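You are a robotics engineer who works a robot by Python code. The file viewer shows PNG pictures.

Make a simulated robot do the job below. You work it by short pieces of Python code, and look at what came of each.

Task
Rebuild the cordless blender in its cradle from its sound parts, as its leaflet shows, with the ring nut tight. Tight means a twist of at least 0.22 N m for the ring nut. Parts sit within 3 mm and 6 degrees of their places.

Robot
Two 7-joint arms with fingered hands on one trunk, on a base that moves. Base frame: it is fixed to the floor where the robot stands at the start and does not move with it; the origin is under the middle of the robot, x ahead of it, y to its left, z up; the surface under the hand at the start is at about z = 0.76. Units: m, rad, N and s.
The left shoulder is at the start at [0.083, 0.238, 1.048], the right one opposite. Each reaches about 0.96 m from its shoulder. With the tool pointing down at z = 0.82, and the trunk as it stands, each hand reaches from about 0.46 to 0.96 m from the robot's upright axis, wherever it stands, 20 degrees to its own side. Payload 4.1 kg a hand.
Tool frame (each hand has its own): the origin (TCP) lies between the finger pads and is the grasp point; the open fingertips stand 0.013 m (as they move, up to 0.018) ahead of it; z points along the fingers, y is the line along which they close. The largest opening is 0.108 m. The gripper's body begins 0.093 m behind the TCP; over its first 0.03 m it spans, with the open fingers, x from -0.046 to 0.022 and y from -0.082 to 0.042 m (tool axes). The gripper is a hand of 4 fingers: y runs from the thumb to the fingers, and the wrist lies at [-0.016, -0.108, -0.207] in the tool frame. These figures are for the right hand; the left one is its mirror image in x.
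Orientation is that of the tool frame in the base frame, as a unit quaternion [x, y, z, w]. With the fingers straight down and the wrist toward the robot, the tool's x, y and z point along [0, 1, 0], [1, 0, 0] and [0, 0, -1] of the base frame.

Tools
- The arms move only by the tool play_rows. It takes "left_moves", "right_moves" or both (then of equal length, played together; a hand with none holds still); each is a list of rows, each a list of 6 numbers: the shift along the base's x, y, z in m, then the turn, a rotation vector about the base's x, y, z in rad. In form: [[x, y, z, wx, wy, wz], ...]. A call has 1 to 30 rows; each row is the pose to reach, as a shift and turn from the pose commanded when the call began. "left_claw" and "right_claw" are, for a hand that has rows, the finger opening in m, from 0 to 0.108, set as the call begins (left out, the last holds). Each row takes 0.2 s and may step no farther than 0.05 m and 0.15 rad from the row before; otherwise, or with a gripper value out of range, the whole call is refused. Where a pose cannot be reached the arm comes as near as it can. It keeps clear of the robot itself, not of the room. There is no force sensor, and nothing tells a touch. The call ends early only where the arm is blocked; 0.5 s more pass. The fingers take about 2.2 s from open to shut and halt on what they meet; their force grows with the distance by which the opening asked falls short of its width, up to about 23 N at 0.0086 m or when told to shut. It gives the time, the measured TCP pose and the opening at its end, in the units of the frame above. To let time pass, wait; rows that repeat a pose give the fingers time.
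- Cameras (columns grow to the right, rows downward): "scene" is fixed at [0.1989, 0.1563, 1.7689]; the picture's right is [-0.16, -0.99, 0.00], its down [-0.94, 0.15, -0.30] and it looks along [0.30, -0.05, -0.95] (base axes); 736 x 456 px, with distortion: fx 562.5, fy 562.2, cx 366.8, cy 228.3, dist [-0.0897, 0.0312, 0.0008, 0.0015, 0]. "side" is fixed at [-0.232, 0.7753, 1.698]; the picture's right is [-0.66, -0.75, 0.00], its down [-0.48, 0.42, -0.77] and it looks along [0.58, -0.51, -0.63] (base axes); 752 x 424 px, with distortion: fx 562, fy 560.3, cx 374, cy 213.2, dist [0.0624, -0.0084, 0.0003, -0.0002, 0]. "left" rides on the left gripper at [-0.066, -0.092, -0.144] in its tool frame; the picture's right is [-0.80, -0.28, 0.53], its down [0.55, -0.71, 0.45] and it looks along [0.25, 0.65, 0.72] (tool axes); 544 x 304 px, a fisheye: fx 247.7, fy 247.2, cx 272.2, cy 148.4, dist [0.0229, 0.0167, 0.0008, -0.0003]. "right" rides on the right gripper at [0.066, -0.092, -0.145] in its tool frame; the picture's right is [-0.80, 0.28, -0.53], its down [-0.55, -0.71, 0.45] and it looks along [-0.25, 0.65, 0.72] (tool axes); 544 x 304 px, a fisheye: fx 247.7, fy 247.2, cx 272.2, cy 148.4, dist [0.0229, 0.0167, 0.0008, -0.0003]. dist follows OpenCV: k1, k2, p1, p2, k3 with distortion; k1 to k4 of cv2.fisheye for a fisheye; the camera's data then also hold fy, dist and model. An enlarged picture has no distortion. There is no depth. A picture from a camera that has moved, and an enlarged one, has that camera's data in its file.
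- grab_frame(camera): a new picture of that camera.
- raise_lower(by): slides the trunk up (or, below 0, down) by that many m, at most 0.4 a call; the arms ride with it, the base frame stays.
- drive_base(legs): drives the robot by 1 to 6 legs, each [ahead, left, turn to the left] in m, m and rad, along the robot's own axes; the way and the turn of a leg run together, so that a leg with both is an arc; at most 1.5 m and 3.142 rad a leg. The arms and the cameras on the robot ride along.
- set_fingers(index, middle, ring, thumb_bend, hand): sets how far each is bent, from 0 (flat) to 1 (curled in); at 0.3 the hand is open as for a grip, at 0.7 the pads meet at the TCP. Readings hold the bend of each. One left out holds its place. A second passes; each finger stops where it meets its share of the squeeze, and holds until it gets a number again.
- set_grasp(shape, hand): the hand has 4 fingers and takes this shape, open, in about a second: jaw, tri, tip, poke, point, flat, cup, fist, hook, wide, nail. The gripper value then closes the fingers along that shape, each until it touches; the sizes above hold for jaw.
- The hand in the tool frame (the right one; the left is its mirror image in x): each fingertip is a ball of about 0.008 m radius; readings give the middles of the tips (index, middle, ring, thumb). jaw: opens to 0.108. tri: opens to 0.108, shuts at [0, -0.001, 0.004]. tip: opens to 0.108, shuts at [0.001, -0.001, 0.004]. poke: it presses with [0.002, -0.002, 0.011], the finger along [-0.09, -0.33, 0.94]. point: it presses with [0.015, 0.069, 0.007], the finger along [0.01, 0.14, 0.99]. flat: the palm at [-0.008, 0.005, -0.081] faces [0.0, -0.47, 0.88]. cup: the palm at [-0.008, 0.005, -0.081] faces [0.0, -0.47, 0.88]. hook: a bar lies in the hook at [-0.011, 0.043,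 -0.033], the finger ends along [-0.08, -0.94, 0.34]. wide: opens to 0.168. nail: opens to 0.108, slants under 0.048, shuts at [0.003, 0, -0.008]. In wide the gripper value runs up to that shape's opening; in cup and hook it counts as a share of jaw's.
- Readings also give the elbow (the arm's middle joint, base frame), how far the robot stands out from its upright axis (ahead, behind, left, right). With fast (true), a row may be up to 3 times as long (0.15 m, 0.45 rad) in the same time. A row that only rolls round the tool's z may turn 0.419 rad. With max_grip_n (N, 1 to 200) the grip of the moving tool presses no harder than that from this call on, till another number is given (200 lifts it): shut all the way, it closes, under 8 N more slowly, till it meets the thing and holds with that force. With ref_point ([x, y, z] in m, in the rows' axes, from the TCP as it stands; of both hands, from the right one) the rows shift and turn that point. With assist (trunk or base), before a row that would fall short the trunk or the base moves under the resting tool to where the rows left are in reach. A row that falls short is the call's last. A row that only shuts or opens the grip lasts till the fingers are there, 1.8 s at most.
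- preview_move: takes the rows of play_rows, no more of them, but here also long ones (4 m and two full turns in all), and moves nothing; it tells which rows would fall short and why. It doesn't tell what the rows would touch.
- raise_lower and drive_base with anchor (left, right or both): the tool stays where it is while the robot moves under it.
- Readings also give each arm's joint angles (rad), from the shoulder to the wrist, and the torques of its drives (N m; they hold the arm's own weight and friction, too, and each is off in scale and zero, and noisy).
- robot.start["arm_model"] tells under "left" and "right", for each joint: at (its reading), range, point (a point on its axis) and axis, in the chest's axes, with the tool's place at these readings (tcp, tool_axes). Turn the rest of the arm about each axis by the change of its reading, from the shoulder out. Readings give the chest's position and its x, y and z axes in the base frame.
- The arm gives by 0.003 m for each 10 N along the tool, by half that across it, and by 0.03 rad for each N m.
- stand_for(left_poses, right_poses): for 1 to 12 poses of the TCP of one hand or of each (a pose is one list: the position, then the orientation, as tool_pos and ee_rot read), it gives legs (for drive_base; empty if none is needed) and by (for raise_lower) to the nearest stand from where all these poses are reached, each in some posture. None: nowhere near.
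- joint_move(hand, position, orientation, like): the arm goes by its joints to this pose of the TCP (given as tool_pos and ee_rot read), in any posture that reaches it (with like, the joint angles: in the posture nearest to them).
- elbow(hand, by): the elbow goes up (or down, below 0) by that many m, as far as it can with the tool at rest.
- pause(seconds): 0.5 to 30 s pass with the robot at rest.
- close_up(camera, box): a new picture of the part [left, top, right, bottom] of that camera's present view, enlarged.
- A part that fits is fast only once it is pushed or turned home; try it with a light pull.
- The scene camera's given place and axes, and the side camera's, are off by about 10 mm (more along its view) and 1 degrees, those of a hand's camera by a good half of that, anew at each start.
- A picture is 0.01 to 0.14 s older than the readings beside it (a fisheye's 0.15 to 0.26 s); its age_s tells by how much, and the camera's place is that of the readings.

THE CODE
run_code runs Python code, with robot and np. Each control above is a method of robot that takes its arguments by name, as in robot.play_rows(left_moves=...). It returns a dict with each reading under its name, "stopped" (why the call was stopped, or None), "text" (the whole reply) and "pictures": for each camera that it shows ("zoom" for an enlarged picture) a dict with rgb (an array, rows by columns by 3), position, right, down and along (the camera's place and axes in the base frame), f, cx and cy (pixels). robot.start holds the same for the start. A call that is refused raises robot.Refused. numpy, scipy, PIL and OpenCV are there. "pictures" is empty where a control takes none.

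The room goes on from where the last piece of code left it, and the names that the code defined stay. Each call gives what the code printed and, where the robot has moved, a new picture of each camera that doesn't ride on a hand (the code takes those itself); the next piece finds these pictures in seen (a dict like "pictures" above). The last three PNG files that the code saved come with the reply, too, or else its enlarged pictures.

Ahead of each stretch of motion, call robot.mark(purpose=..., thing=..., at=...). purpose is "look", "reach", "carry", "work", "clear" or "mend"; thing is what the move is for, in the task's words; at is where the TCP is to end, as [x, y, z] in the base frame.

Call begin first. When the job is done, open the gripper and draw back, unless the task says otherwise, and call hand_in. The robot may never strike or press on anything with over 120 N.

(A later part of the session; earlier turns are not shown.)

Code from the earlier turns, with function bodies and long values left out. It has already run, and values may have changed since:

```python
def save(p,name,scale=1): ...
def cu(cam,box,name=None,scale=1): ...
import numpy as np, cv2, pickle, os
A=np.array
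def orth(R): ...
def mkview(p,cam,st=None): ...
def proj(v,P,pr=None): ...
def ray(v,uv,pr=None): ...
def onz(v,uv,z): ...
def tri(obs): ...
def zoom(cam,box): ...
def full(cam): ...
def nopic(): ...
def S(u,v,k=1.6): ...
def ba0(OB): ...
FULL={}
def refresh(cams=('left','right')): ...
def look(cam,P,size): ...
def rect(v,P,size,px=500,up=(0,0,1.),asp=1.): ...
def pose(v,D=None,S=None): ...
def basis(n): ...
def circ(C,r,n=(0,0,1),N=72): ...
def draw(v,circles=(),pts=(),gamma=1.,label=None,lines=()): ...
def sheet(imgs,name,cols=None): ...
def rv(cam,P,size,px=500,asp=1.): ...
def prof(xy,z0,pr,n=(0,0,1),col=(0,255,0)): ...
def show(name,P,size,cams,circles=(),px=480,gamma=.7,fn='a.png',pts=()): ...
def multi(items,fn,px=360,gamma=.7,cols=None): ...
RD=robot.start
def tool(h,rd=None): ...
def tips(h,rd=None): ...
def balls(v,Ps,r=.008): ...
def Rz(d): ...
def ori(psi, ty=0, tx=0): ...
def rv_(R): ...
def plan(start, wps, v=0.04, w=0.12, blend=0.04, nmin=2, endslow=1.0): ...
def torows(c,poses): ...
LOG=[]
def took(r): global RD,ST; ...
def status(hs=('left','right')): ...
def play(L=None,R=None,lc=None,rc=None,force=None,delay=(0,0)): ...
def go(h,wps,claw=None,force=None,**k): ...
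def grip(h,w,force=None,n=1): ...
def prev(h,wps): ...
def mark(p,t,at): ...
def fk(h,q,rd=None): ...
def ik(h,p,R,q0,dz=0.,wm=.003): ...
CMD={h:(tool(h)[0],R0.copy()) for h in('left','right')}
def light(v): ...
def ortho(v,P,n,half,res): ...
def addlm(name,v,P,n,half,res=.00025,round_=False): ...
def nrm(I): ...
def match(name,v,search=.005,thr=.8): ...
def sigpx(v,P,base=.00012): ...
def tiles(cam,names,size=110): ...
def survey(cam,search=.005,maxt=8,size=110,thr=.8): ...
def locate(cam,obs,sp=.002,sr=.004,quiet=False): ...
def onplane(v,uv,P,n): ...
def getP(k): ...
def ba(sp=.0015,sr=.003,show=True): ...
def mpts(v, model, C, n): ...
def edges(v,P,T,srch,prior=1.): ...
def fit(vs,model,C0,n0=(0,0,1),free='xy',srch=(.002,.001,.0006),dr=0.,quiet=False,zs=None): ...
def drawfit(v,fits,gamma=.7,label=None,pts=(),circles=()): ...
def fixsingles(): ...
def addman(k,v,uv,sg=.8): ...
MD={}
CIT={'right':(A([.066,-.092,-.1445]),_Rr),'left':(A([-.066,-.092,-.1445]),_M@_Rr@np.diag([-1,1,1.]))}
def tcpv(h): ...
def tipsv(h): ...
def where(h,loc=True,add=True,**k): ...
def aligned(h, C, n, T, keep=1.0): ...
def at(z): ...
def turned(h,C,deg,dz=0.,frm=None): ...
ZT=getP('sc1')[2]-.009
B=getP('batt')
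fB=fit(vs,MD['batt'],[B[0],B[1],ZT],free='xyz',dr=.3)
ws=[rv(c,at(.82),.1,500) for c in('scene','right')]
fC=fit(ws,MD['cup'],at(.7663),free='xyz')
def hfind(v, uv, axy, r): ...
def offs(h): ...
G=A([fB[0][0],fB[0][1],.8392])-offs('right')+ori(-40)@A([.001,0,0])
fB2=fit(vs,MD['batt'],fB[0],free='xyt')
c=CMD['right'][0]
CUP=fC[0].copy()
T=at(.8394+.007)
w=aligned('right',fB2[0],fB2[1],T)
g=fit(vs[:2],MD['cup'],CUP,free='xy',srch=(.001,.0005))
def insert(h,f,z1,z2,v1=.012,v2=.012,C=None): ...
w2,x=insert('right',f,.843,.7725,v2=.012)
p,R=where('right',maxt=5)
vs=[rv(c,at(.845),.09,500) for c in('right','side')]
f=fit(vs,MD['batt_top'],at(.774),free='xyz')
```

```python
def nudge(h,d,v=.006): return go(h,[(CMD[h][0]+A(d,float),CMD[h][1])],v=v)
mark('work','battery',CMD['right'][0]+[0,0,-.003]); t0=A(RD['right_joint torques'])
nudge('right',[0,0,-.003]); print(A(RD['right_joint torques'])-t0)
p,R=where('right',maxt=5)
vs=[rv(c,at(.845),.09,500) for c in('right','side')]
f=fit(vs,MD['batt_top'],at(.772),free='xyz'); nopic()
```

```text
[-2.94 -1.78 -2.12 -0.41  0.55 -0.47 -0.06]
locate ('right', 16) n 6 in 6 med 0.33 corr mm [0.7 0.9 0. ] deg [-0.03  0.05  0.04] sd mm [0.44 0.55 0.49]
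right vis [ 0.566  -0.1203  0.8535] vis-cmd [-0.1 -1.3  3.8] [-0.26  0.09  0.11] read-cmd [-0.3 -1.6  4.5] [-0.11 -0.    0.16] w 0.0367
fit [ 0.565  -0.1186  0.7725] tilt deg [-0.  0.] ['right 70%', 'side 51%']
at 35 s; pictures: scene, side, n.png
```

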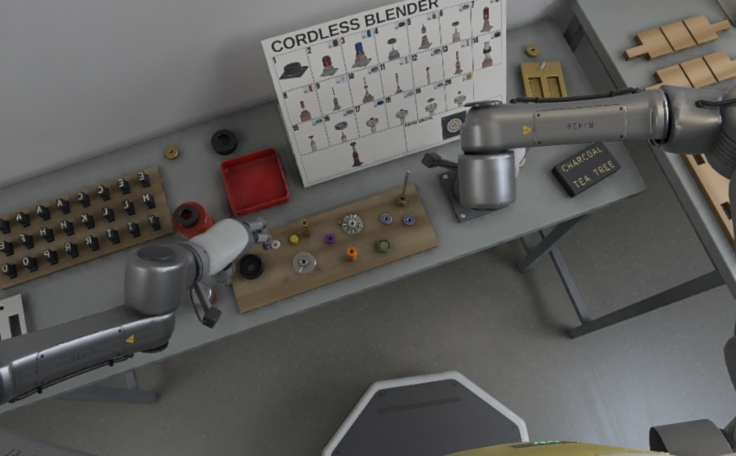

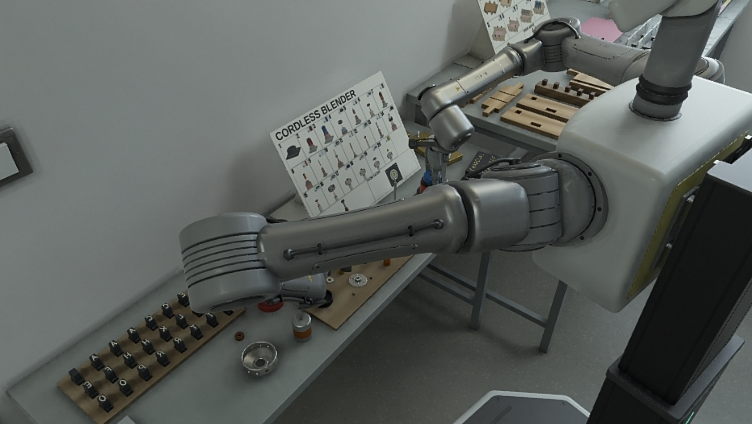

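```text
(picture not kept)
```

```python
def fakeview(h,p,R):
    v=dict(FULL[h]); v['p']=A(p)+R@CIT[h][0]; v['R']=R@CIT[h][1]; v['st']=None; return v
q0=A(RD['right_joint angles'])
for P,psi,ty in (([.58,-.33,.95],10,0),([.58,-.33,.95],25,0),([.56,-.32,.95],35,0),([.60,-.32,.95],30,0),([.56,-.32,.95],20,-20),([.56,-.32,.95],20,20),([.6,-.32,.95],45,0),([.6,-.32,.97],25,20)):
    R=ori(psi,ty); v=fakeview('right',P,R); q,e,m=ik('right',A(P),R,q0); d=v['p']-at(.9)
    print(P,psi,ty,'cam',v['p'].round(3),'az %d'%np.degrees(np.arctan2(d[1],d[0])),'uv',[proj(v,at(z)).round().astype(int).tolist() for z in(.85,.9,.95,1.0,1.08)],'ik %.3f %.2f'%(e,m),q.round(1))
nopic()
```

```text
[0.58, -0.33, 0.95] 10 0 cam [ 0.478 -0.281  1.094] az -118 uv [[81, 106], [78, 76], [76, 36], [78, -18], [97, -139]] ik 0.000 0.60 [ 1.4  1.5 -1.7  1.9 -1.9  0.7 -2.3]
[0.58, -0.33, 0.95] 25 0 cam [ 0.469 -0.309  1.094] az -116 uv [[119, 85], [122, 55], [129, 17], [139, -30], [171, -125]] ik 0.000 0.08 [ 1.3  1.5 -1.6  1.8 -1.6  0.5 -2.9]
[0.56, -0.32, 0.95] 35 0 cam [ 0.447 -0.319  1.094] az -120 uv [[161, 80], [170, 53], [182, 19], [199, -22], [239, -100]] ik 0.019 0.00 [ 1.6  1.5 -1.9  1.9 -1.6  0.4 -3. ]
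[0.6, -0.32, 0.95] 30 0 cam [ 0.487 -0.309  1.094] az -112 uv [[120, 90], [123, 60], [129, 22], [140, -25], [173, -123]] ik 0.011 0.00 [ 1.3  1.5 -1.6  1.8 -1.6  0.5 -3. ]
[0.56, -0.32, 0.95] 20 -20 cam [ 0.435 -0.247  1.063] az -135 uv [[114, 36], [134, 5], [162, -33], [202, -80], [299, -163]] ik 0.000 0.39 [ 1.5  1.4 -1.6  2.1 -2.3  1.  -2.3]
[0.56, -0.32, 0.95] 20 20 cam [ 0.469 -0.34   1.108] az -113 uv [[147, 134], [141, 107], [134, 75], [128, 34], [121, -48]] ik 0.008 0.00 [ 2.   1.3 -2.6  1.9 -2.9 -0.2 -1.1]
[0.6, -0.32, 0.95] 45 0 cam [ 0.488 -0.338  1.094] az -109 uv [[157, 79], [165, 51], [177, 17], [194, -24], [232, -103]] ik 0.019 0.00 [ 2.   1.1 -2.6  1.8 -2.9 -0.2 -1.5]
[0.6, -0.32, 0.97] 25 20 cam [ 0.511 -0.347  1.128] az -103 uv [[136, 151], [128, 127], [120, 97], [110, 59], [97, -20]] ik 0.008 0.00 [ 2.   1.2 -2.6  1.7 -2.9 -0.3 -1.1]
at 35 s; pictures: n.png
```

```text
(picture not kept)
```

```python
p,R=where('left'); ba(show=0); fixsingles()
ZB=getP('bc1')[2]; M=getP('mount'); print(ZB,M)
MD['mount']=[('c',22,14,'far'),('c',19.6,14,'near'),('c',22.5,1,'near'),('c',6.7,3,'near'),('c',19.6,14,'far')]
vs=[rv(c,[M[0],M[1],.772],.07,560) for c in('scene','left')]
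fM=fit(vs,MD['mount'],[M[0],M[1],ZB],free='xyz',dr=.3)
T=tipsv('left')[[0,1,3]]; us=[rv(c,T.mean(0),.13,560) for c in('scene','left')]
sheet([drawfit(v,[fM],gamma=.5) for v in vs],'a.png'); sheet([draw(v,balls(v,T),gamma=.6) for v in us],'b.png')
```

```text
locate ('left', 16) n 16 in 16 med 0.59 corr mm [-0.7 -0.9  0.2] deg [ 0.01 -0.03  0.07] sd mm [0.19 0.28 0.34]
left vis [0.4705 0.3129 0.8169] vis-cmd [-1.5 -1.7  1.9] [ 0.02 -0.03  0.1 ] read-cmd [-0.3 -0.8  1.6] [0.   0.   0.03] w 0.0752
0.7648809766781008 [0.4711 0.3136 0.7787]
fit [0.4711 0.3136 0.7648] tilt deg [-0.  0.] ['scene 85%', 'left 82%'] r [22.78 19.65 22.74  6.04 19.58]
at 35 s; pictures: a.png, b.png
```

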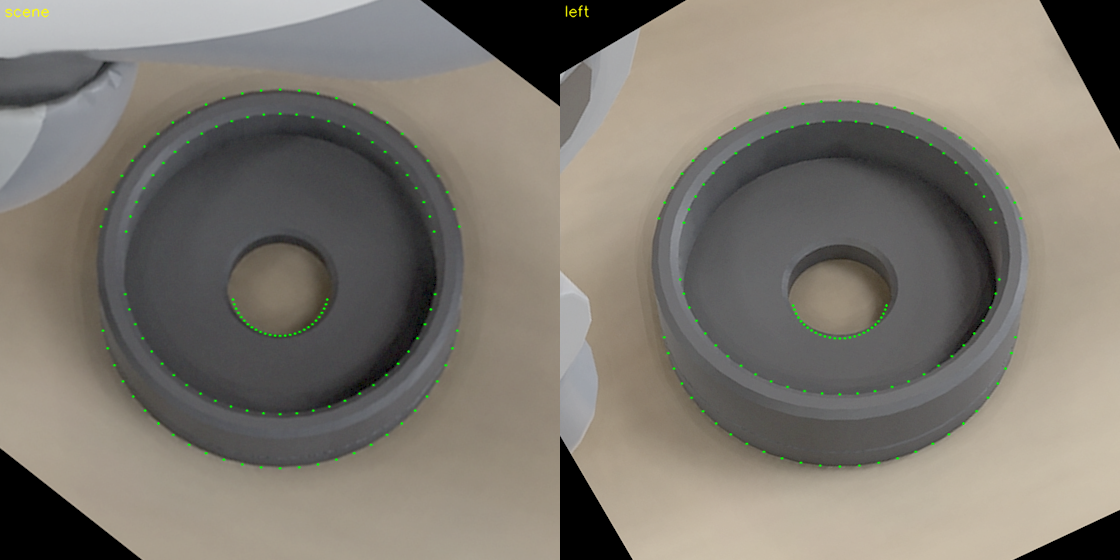

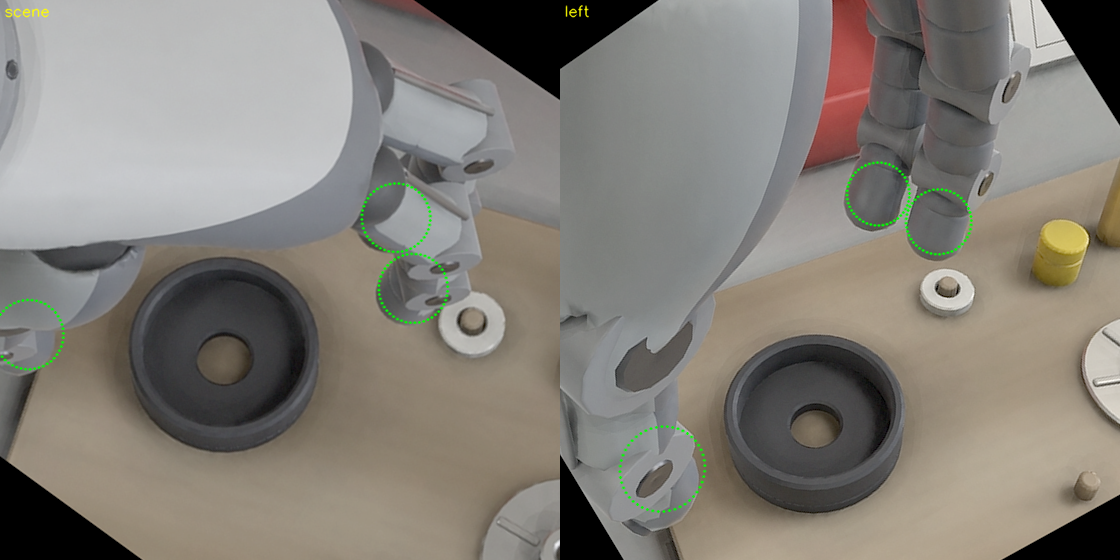

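```python
MD['mount']=[('c',22.8,14,'far'),('c',19.6,14,'near'),('c',22.75,1,'near'),('c',19.6,14,'far')]
mark('clear','battery',[.58,-.33,.95])
grip('right',.054)
c=CMD['right'][0]
wr=[(c+[0,0,.075],CMD['right'][1]),([.58,-.33,.95],ori(10))]
G=A([fM[0][0],fM[0][1],.780])-offs('left')-ori(-45)@A([-.0005,-.002,0])
mark('reach','motor mount',G)
play(L=plan(CMD['left'],[(G,ori(-45))],v=.012),R=plan(CMD['right'],wr),lc=.058,delay=(4,0))
p,R=where('left',maxt=5)
v1=rv('left',[M[0],M[1],.774],.09,520); f0=fit([v1],MD['mount'],fM[0],free='xy'); i1=drawfit(v1,[f0],gamma=.5)
grip('left',0,force=10); print(RD['left_fingertips'])
p,R=where('left',maxt=5)
v2=rv('left',[M[0],M[1],.774],.09,520); f1=fit([v2],MD['mount'],fM[0],free='xyzt',zs=.0005); print('in tool',R.T@(f1[0]-p))
sheet([i1,drawfit(v2,[f1],gamma=.5)],'a.png')
```

```text
locate ('left', 18) n 8 in 8 med 0.24 corr mm [-0.9 -1.6 -0.2] deg [ 0.01 -0.03  0.03] sd mm [0.26 0.42 0.53]
left vis [0.4725 0.3122 0.7802] vis-cmd [-1.8 -1.7  2.1] [ 0.01 -0.1   0.08] read-cmd [-0.9 -0.5  2.9] [ 0.04 -0.11  0.03] w 0.0577
fit [0.4712 0.3136 0.7648] tilt deg [-0.  0.] ['left 87%'] 
[[-0.01, 0.0296, 0.0032], [0.0085, 0.03, 0.0047], [0.027, -0.008, -0.0597], [0.0029, -0.0322, 0.0026]]
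locate ('left', 19) n 8 in 8 med 0.31 corr mm [-1.  -1.6 -0.4] deg [-0.01 -0.1   0.02] sd mm [0.26 0.42 0.54]
left vis [0.4725 0.3122 0.7801] vis-cmd [-1.8 -1.7  2. ] [ 0.06 -0.07  0.08] read-cmd [-0.9 -0.5  2.7] [0.   0.   0.03] w 0.0478
fit [0.4711 0.3138 0.7648] tilt deg [-0.37  0.08] ['left 84%'] 
in tool [ 0.0001 -0.0021  0.0153]
at 40 s; pictures: scene, side, a.png
```

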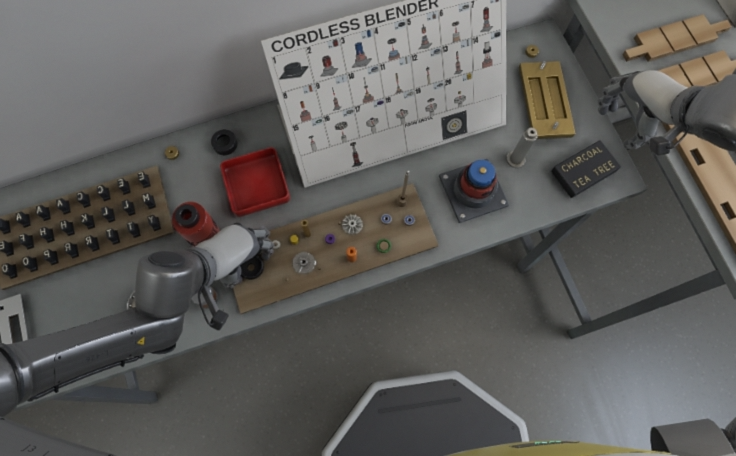

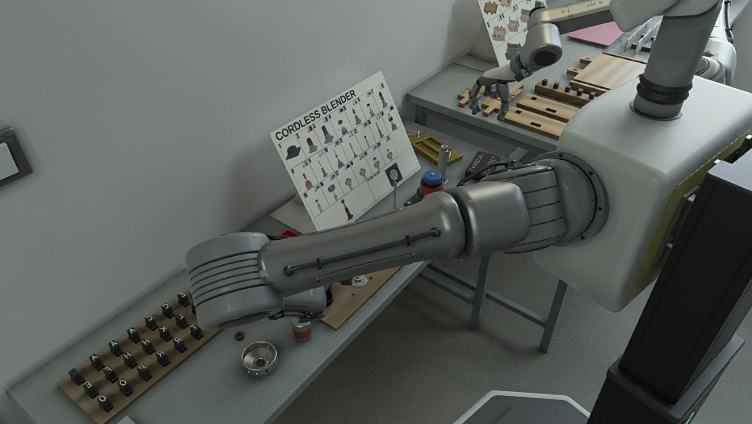

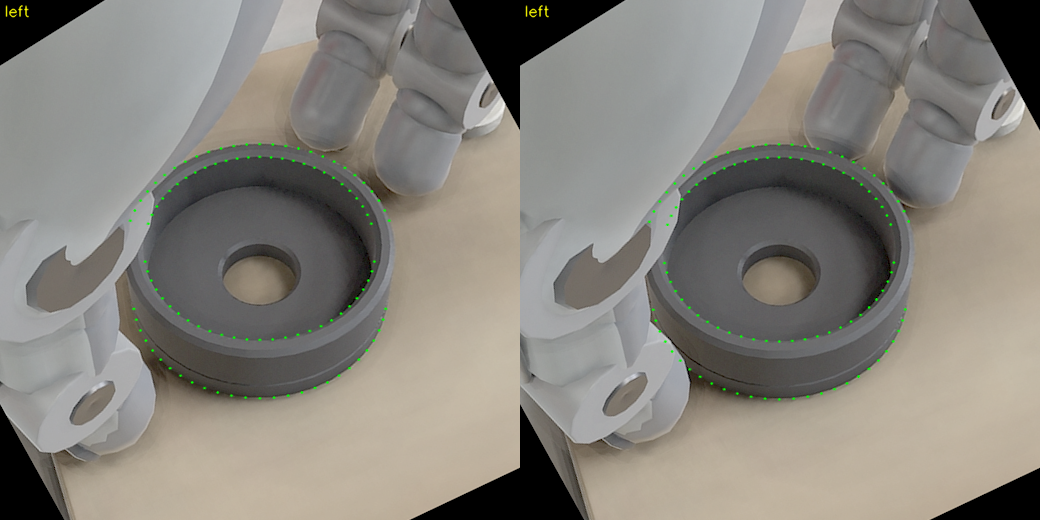

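```python
T=tipsv('left'); print(T, RD['left_bend'],RD['left_joint torques'],LOG[-2]['left_joint torques'],[l['t'] for l in LOG[-4:]])
us=[rv('left',T[3]+[0,0,-.003],.04,520),rv('left',T[:2].mean(0)+[0,0,-.003],.05,520),rv('scene',T[:2].mean(0),.06,520)]
sheet([draw(v,gamma=.6) for v in us],'a.png')
```

```text
[[0.4864 0.2843 0.7769]
 [0.4997 0.2971 0.7754]
 [0.4858 0.337  0.8398]
 [0.4517 0.337  0.7775]] [0.54, 0.54, 0.95, 0.52] [12.05, 11.38, 5.6, 1.83, -0.3, 0.29, -0.1] [12.45, 11.53, 5.83, 1.36, -0.3, 0.35, -0.09] [34.7, 36.2, 39.6, 40.3]
at 40 s; pictures: a.png
```

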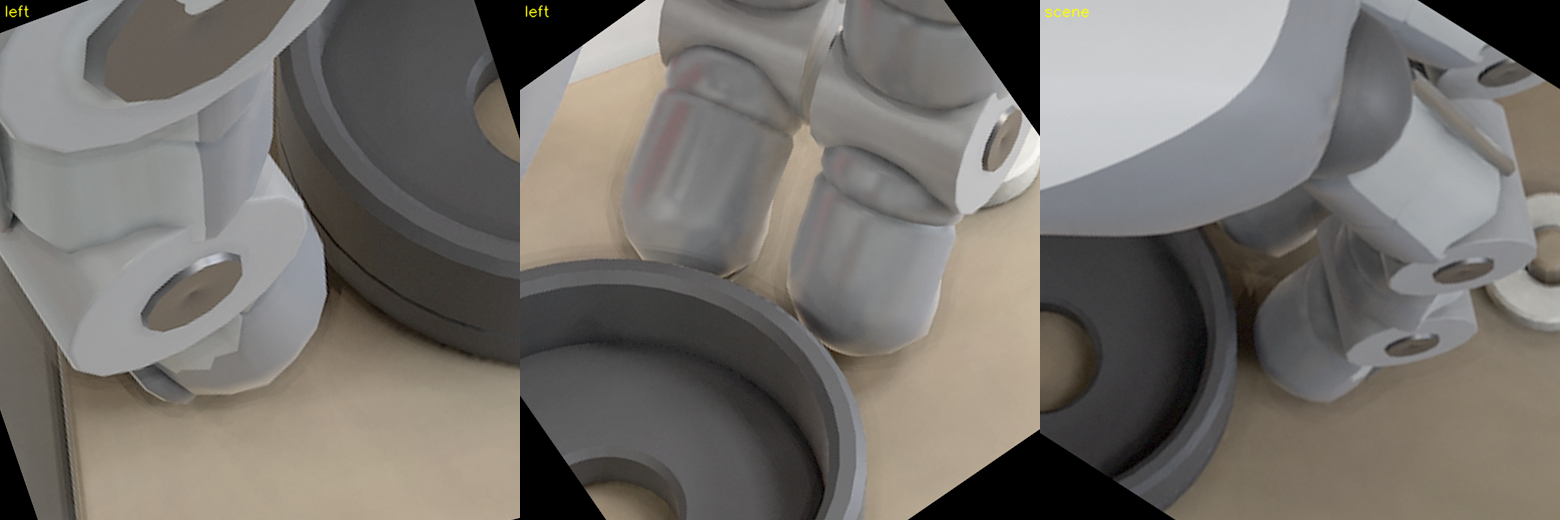

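```python
mark('reach','motor mount',CMD['left'][0])
grip('left',0,force=10,n=4); print(RD['t'],RD['left_width'],RD['left_fingertips'],RD['left_bend'],RD['left_joint torques'])
p,R=where('left',maxt=5); T=tipsv('left')
us=[rv('left',[M[0],M[1],.774],.09,520),rv('scene',T[:2].mean(0),.06,520)]
f1=fit(us[:1],MD['mount'],fM[0],free='xyzt',zs=.0005); print('in tool',R.T@(f1[0]-p))
sheet([drawfit(v,[f1],gamma=.6) for v in us],'a.png')
```

```text
41.6 0.0387 [[-0.0105, 0.0252, 0.0048], [0.0087, 0.0253, 0.0044], [0.0271, -0.0077, -0.0667], [0.0021, -0.0294, 0.0033]] [0.56, 0.57, 0.99, 0.55] [10.66, 12.78, 5.91, 0.92, -0.32, 0.2, -0.01]
locate ('left', 20) n 8 in 8 med 0.24 corr mm [-1.  -1.5 -0.3] deg [ 0.03 -0.02  0.01] sd mm [0.26 0.42 0.53]
left vis [0.4726 0.3119 0.7803] vis-cmd [-1.7 -2.   2.2] [-0.   -0.02  0.06] read-cmd [-0.7 -1.   3. ] [0.   0.   0.03] w 0.0387
fit [0.4715 0.3135 0.7646] tilt deg [-0.71 -0.3 ] ['left 78%'] 
in tool [ 0.0003 -0.0019  0.0156]
at 42 s; pictures: scene, side, a.png
```

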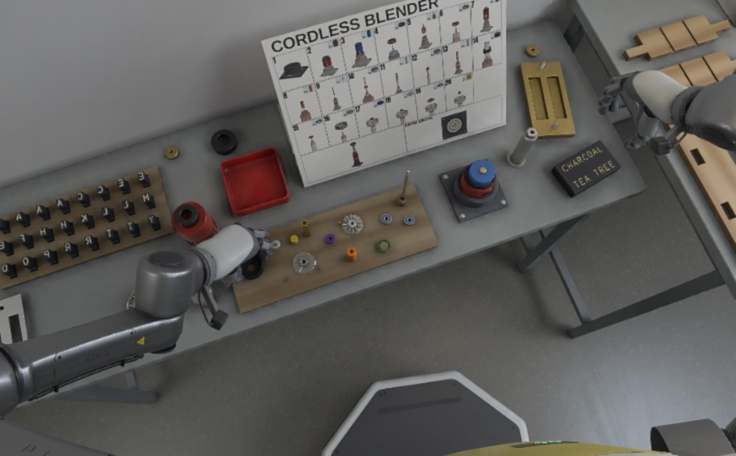

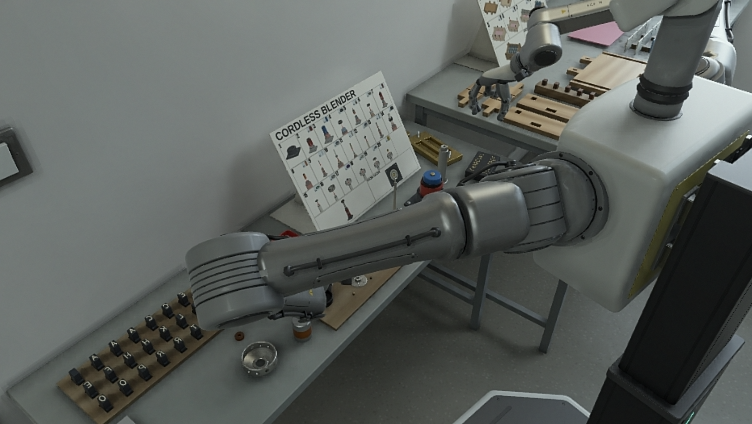

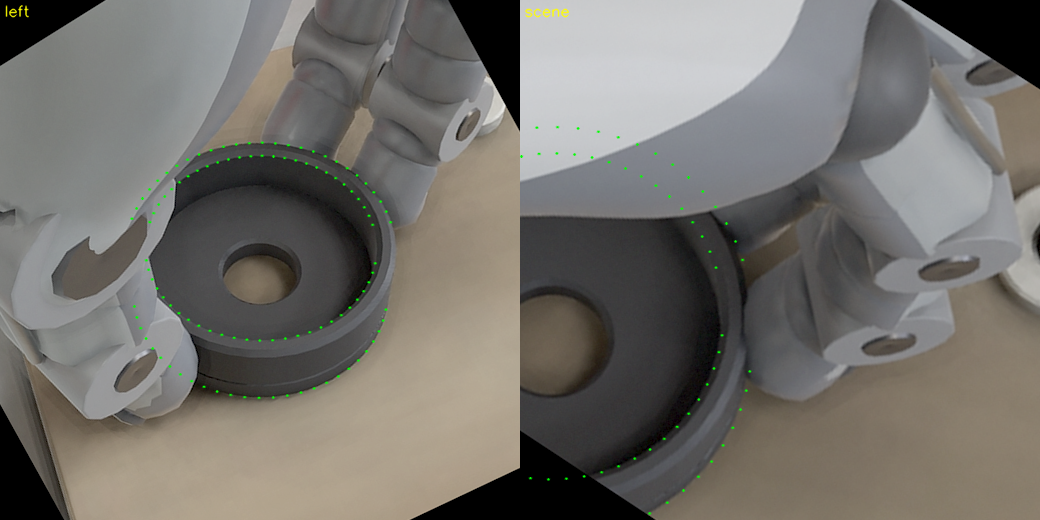

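```python
c=CMD['left'][0]; AXY=A([.565,-.1186])
w=aligned('left',f1[0],[0,0,1],at(.864))
mark('carry','motor mount',w[0])
go('left',[(c+[0,0,.07],CMD['left'][1]),([.51,.12,.95],w[1]),(w[0]+[0,.02,.07],w[1]),(w[0]+[0,0,.03],w[1]),w],blend=.05)
p,R=where('left'); where('right'); ba(show=0); fixsingles()
vs=[rv(c,at(.862),.075,560) for c in('left','right','side')]
f=fit(vs[:2],MD['mount'],at(.864),free='xyzt'); g=fit(vs[:2],[('c',22.8,80,'near'),('c',21.3,81.5,'near'),('s',22.8,68,79)],at(.7725),free='xyz',srch=(.001,.0005))
sheet([drawfit(v,[f,g],gamma=.6) for v in vs],'a.png')
```

```text
locate ('left', 21) n 3 in 3 med 0.27 corr mm [-1.7 -2.8  0.4] deg [-0.1   0.02 -0.04] sd mm [0.81 1.15 0.97]
left vis [ 0.5653 -0.1213  0.8792] vis-cmd [-2.5 -3.2  1.8] [0.02 0.04 0.02] read-cmd [-1.3 -0.   2.4] [0.   0.   0.03] w 0.0383
locate ('right', 21) n 7 in 7 med 0.36 corr mm [-0.6  0.3  0.7] deg [ 0.14 -0.    0.03] sd mm [0.69 0.62 0.59]
right vis [ 0.5779 -0.3317  0.9514] vis-cmd [-2.1 -1.7  1.4] [ 0.03  0.14 -0.14] read-cmd [-0.4 -1.8  2.4] [-0.01  0.16 -0.02] w 0.0541
fit [ 0.5644 -0.1186  0.8642] tilt deg [0.03 0.28] ['left 61%', 'right 81%'] 
fit [ 0.5656 -0.1192  0.7719] tilt deg [ 0. -0.] ['left 31%', 'right 41%']
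at 46 s; pictures: scene, side, a.png
```

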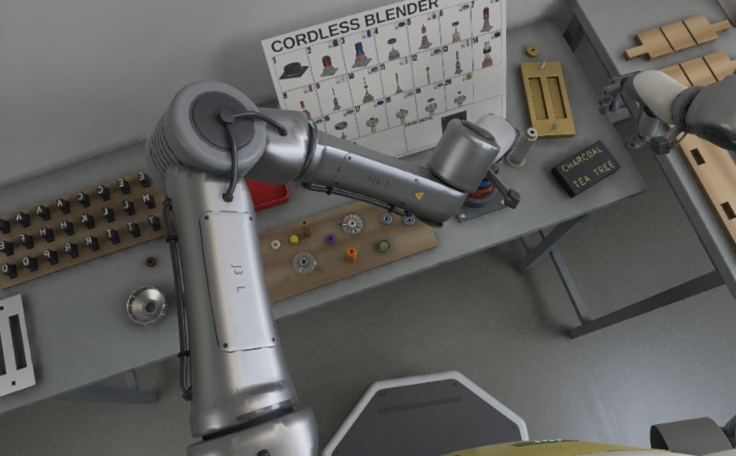

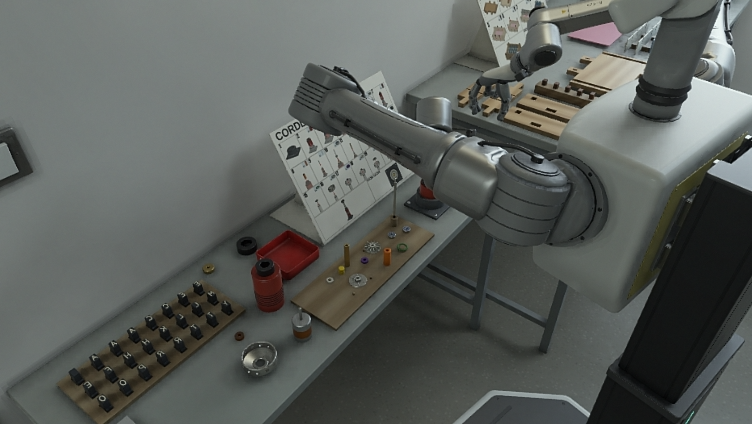

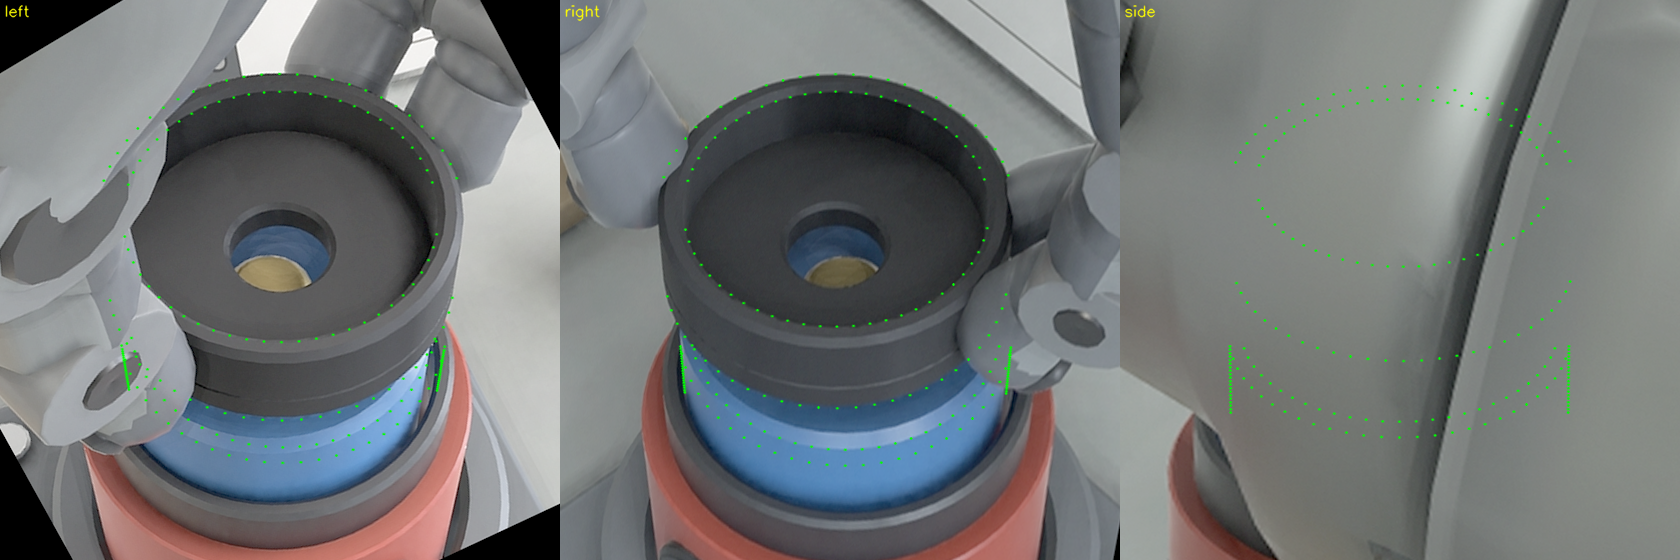

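```python
def rel(vs,mh,Ch,mt,Ct,nh=(0,0,1),wl=.15,srch=(.002,.001,.0005),nt=(0,0,1)):
    # offset (held minus target) from each view's sideways measure; the along-view measure counts little
    M=[];b=[];F=[]
    for v in vs:
        fh=fit([v],mh,Ch,nh,free='xy',srch=srch,quiet=True); gh=v['E'][1].mean(); ft=fit([v],mt,Ct,nt,free='xy',srch=srch,quiet=True); gt=v['E'][1].mean()
        e=(A(Ct)-pose(v)[0])[:2]; e/=np.linalg.norm(e); l=A([e[1],-e[0]]); d=(fh[0]-ft[0])[:2]
        print(v['cam'],'held',fh[0],'%d%%'%(gh*100),'target',ft[0],'%d%%'%(gt*100),'side %.2f along %.2f mm'%(d@l*1e3,d@e*1e3))
        M+=[l,wl*e]; b+=[d@l,wl*(d@e)]; F.append([fh,ft])
    d=np.linalg.lstsq(A(M),A(b),rcond=None)[0]; print('offset mm',np.round(d*1e3,2)); return np.r_[d,0],F
mb=[('c',22.8,80,'near'),('c',21.3,81.5,'near'),('s',22.8,68,79),('c',26.5,58.5,'near'),('c',23.4,66.5,'near')]
d,F=rel(vs[:2],MD['mount'],f[0],mb,at(.7725))
sheet([drawfit(v,x,gamma=.6) for v,x in zip(vs,F)],'a.png')
```

```text
left held [ 0.5646 -0.1185  0.8642] 67% target [ 0.5669 -0.1175  0.7725] 54% side 1.41 along -2.03 mm
right held [ 0.5643 -0.1186  0.8642] 78% target [ 0.5665 -0.1171  0.7725] 51% side -1.12 along -2.38 mm
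offset mm [-1.95 -1.13]
at 46 s; pictures: a.png
```

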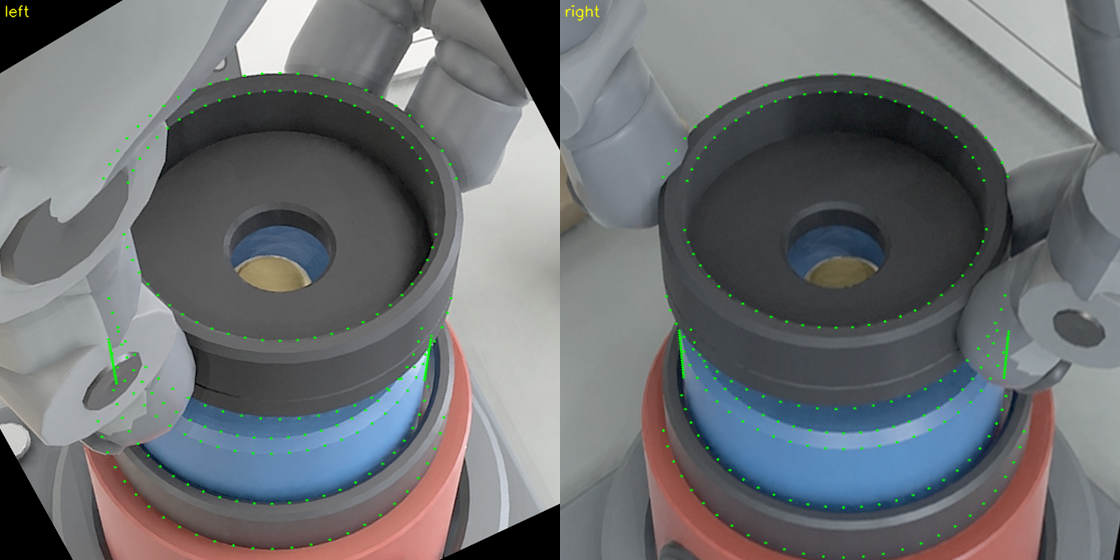

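```python
c,Rc=CMD['left']; sh=A([.0016,.0009,0])
w1=(c+sh+[0,0,-.003],Rc); w2=(c+sh+[0,0,.8518-.8642],Rc)
mark('carry','motor mount',w2[0]); t0=A(RD['left_joint torques'])
go('left',[w1,w2],v=.006,blend=.002); print(A(RD['left_joint torques'])-t0)
where('left'); where('right')
vs=[rv(c,at(.858),.07,500) for c in('left','right')]
f=fit(vs,MD['mount'],at(.854)+[.001,.001,0],free='xyzt'); print(np.mean([getP('sc%d'%i) for i in(1,2,3,4)],0))
sheet([drawfit(v,[f],gamma=.6) for v in vs],'a.png')
```

```text
[-1.59 -0.43 -1.32 -0.83  0.19 -0.03  0.01]
few landmarks 2
left vis [ 0.5684 -0.1177  0.8681] vis-cmd [-1.  -0.4  3.1] [ 0.2  -0.   -0.01] read-cmd [-1.1  0.4  3.4] [ 0.15 -0.06  0.03] w 0.0382
locate ('right', 22) n 7 in 7 med 0.26 corr mm [0.4 0.3 0.8] deg [0.08 0.05 0.06] sd mm [0.67 0.6  0.58]
right vis [ 0.5787 -0.3319  0.9516] vis-cmd [-1.3 -1.9  1.6] [-0.02  0.18 -0.11] read-cmd [-0.5 -1.8  2.6] [-0.01  0.16 -0.02] w 0.0541
fit [ 0.5669 -0.1167  0.8534] tilt deg [0.03 0.21] ['left 65%', 'right 83%'] 
[ 0.567  -0.119   0.7679]
at 48 s; pictures: scene, side, a.png
```

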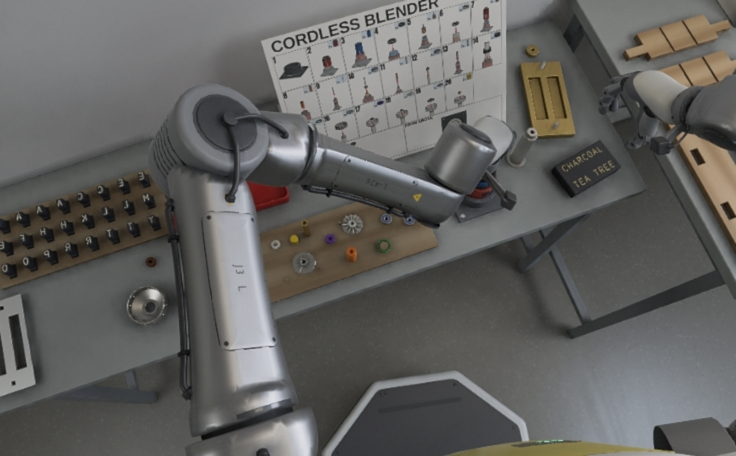

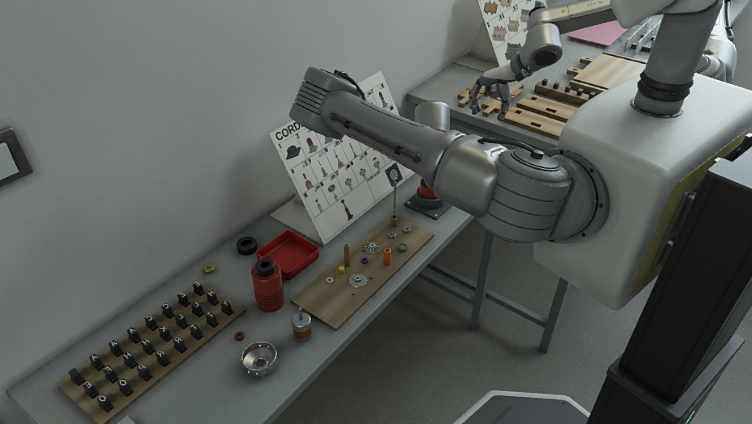

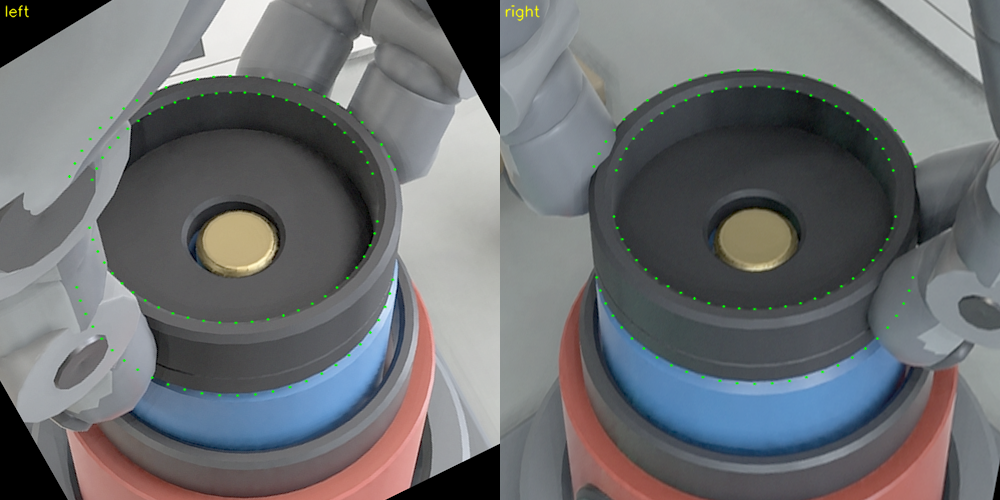

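```python
mark('work','motor mount',CMD['left'][0]+[0,-.0013,.001])
nudge('left',[0,-.0013,.001])
v=rv('left',at(.858),.07,400) if where('left',loc=False) else None
i0=draw(v,gamma=.6)
mark('clear','motor mount',CMD['left'][0]+[0,0,.07])
grip('left',.056,n=3); print(RD['left_width'])
c=CMD['left'][0]; Mo=getP('motor'); print(Mo)
wl=[(c+[0,0,.075],CMD['left'][1]),([.51,.12,.95],ori(-45)),([Mo[0]+.002,Mo[1]-.01,.93],ori(-45)),([Mo[0]+.003,Mo[1],.862],ori(-45))]
prev('left',wl)
mark('reach','motor',wl[-1][0]); go('left',wl,blend=.05,claw=.054); status(['left'])
where('left'); where('right')
vs=[rv(c,at(.855),.07,400) for c in('scene','right','side')]
f=fit(vs,MD['mount'],at(.854)+[.001,.001,0],free='xyzt')
sheet([i0]+[drawfit(v,[f],gamma=.6) for v in vs],'a.png')
MD['motor']=[('c',19,46,'far'),('c',17.8,47.5,'near'),('s',19,4,44),('c',19,34,'near'),('c',19,13,'near'),('s',3,52,80)]
ws=[rv(c,[Mo[0],Mo[1],.8],.1,500) for c in('scene','left','side')]
sheet([drawfit(v,[(A([Mo[0],Mo[1],ZT]),(0,0,1),MD['motor'])],gamma=.6) for v in ws if v is not None],'b.png')
```

```text
left vis [ 0.5689 -0.1192  0.8681] vis-cmd [-0.5 -0.6  2. ] [0.24 0.03 0.05] read-cmd [-0.8 -1.2  1.7] [ 0.15 -0.06  0.03] w 0.0387
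0.0555
[0.428  0.3981 0.8436]
every row is in reach
left fingertips at the last pose, as now bent (base frame): [[0.448, 0.366, 0.86], [0.461, 0.378, 0.86], [0.444, 0.421, 0.924], [0.406, 0.425, 0.861]]
left pos [0.4305 0.3971 0.8638] err mm [-0.5 -1.   1.8] rot err deg [0.   0.   0.03] w 0.0543 q [ 1.21  1.78 -2.07  2.28  0.64 -0.11  0.55]
locate ('left', 25) n 15 in 15 med 0.37 corr mm [ 0.6  1.4 -1.1] deg [-0.04  0.08  0.11] sd mm [0.27 0.33 0.47]
left vis [0.4297 0.3983 0.8635] vis-cmd [-1.3  0.2  1.5] [0.07 0.05 0.09] read-cmd [-0.5 -1.   1.8] [0.   0.   0.03] w 0.0543
locate ('right', 25) n 11 in 11 med 0.22 corr mm [ 0.8 -0.9  0.8] deg [ 0.09  0.   -0.06] sd mm [0.71 0.41 0.35]
right vis [ 0.5785 -0.3306  0.9518] vis-cmd [-1.5 -0.6  1.8] [-0.1   0.16 -0.13] read-cmd [-1.  -0.5  2.7] [-0.18  0.15 -0.02] w 0.0541
fit [ 0.5666 -0.1183  0.8536] tilt deg [ 0.42 -0.18] ['scene 75%', 'right 84%', 'side 79%']
at 55 s; pictures: scene, side, a.png, b.png
```

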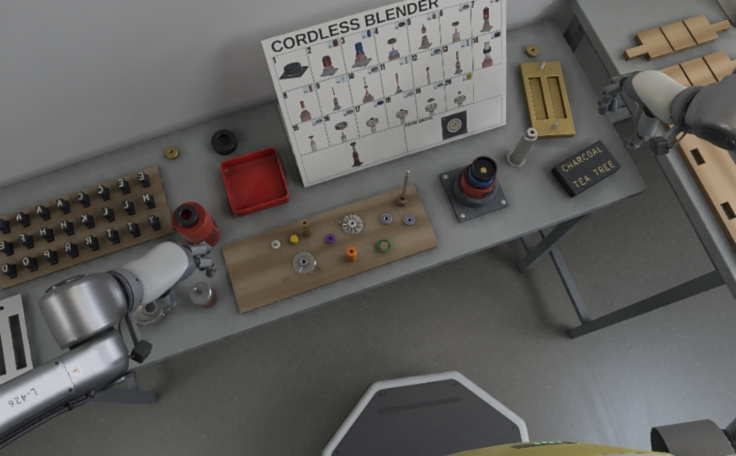

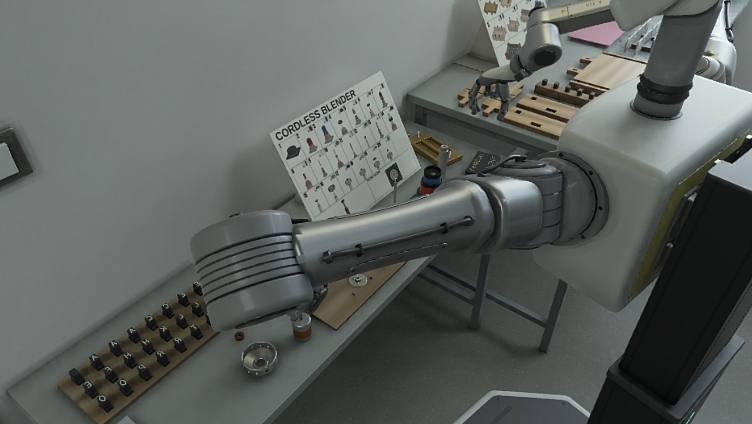

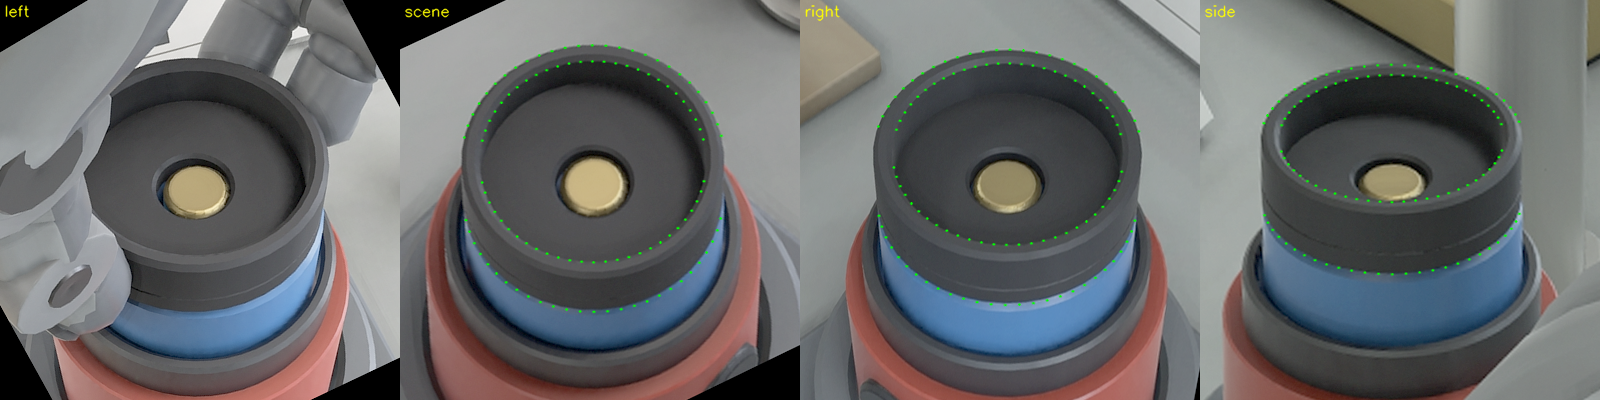

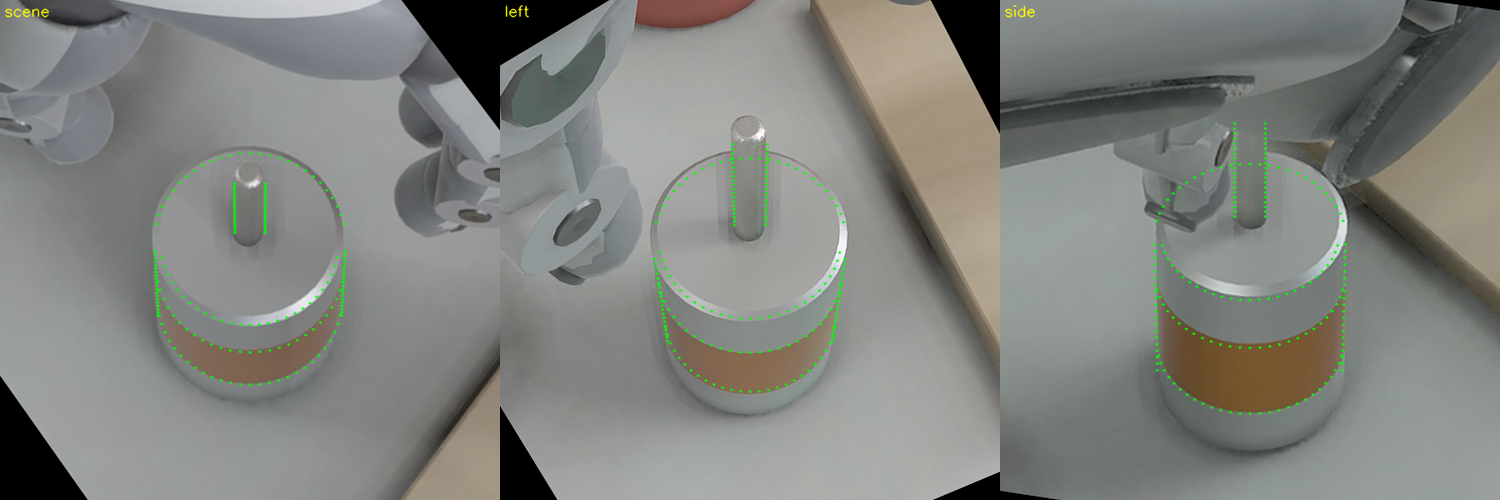

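```python
ZT=getP('sc1')[2]-.009; MOUNT=f[0].copy(); AXY=MOUNT[:2].copy()
MD['motor']=[('c',19,49,'far'),('c',19,49,'near'),('s',19,4,46),('c',19,35,'near'),('c',19,13,'near'),('s',3,55,80)]
fMo=fit(ws,MD['motor'],[Mo[0],Mo[1],ZT],free='xyz',dr=.2)
GC={'left':A([0,-.002,0]),'right':A([.0003,-.0016,0])}
def over(h,P,z,R): return A([P[0],P[1],z])-offs(h)-R@GC[h]
G=over('left',fMo[0],.801,ori(-45))
mark('reach','motor',G)
go('left',[(G+[0,0,.045],ori(-45)),(G,ori(-45))],v=.025,blend=.01)
grip('left',0,force=14,n=6); print(RD['left_width'],RD['left_fingertips'])
p,R=where('left',maxt=5)
us=[rv(c,[Mo[0],Mo[1],.8],.1,500) for c in('scene','left','side')]
f1=fit(us,MD['motor'],fMo[0],free='xyzt'); print('in tool',R.T@(f1[0]-p))
sheet([drawfit(v,[f1],gamma=.6) for v in us],'a.png')
```

```text
fit [0.4274 0.3984 0.7597] tilt deg [ 0. -0.] ['scene 71%', 'left 65%', 'side 64%'] r [19.04 18.99 18.86 19.27 19.18  3.06]
0.0292 [[-0.0085, 0.0192, 0.0053], [0.0101, 0.0198, 0.0039], [0.0271, -0.0059, -0.0687], [0.0019, -0.0266, 0.0031]]
locate ('left', 27) n 6 in 6 med 0.23 corr mm [-0.2 -0.8 -0.9] deg [ 0.01  0.03 -0.01] sd mm [0.34 0.49 0.77]
left vis [0.4292 0.3959 0.8014] vis-cmd [-1.  -0.9  2. ] [0.1  0.04 0.07] read-cmd [-0.4 -2.   1.1] [0.   0.   0.03] w 0.0292
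fit [0.4276 0.3987 0.7582] tilt deg [ 0.23 -0.02] ['scene 66%', 'left 53%', 'side 7%'] 
in tool [ 0.0008 -0.003   0.0433]
at 59 s; pictures: scene, side, a.png
```

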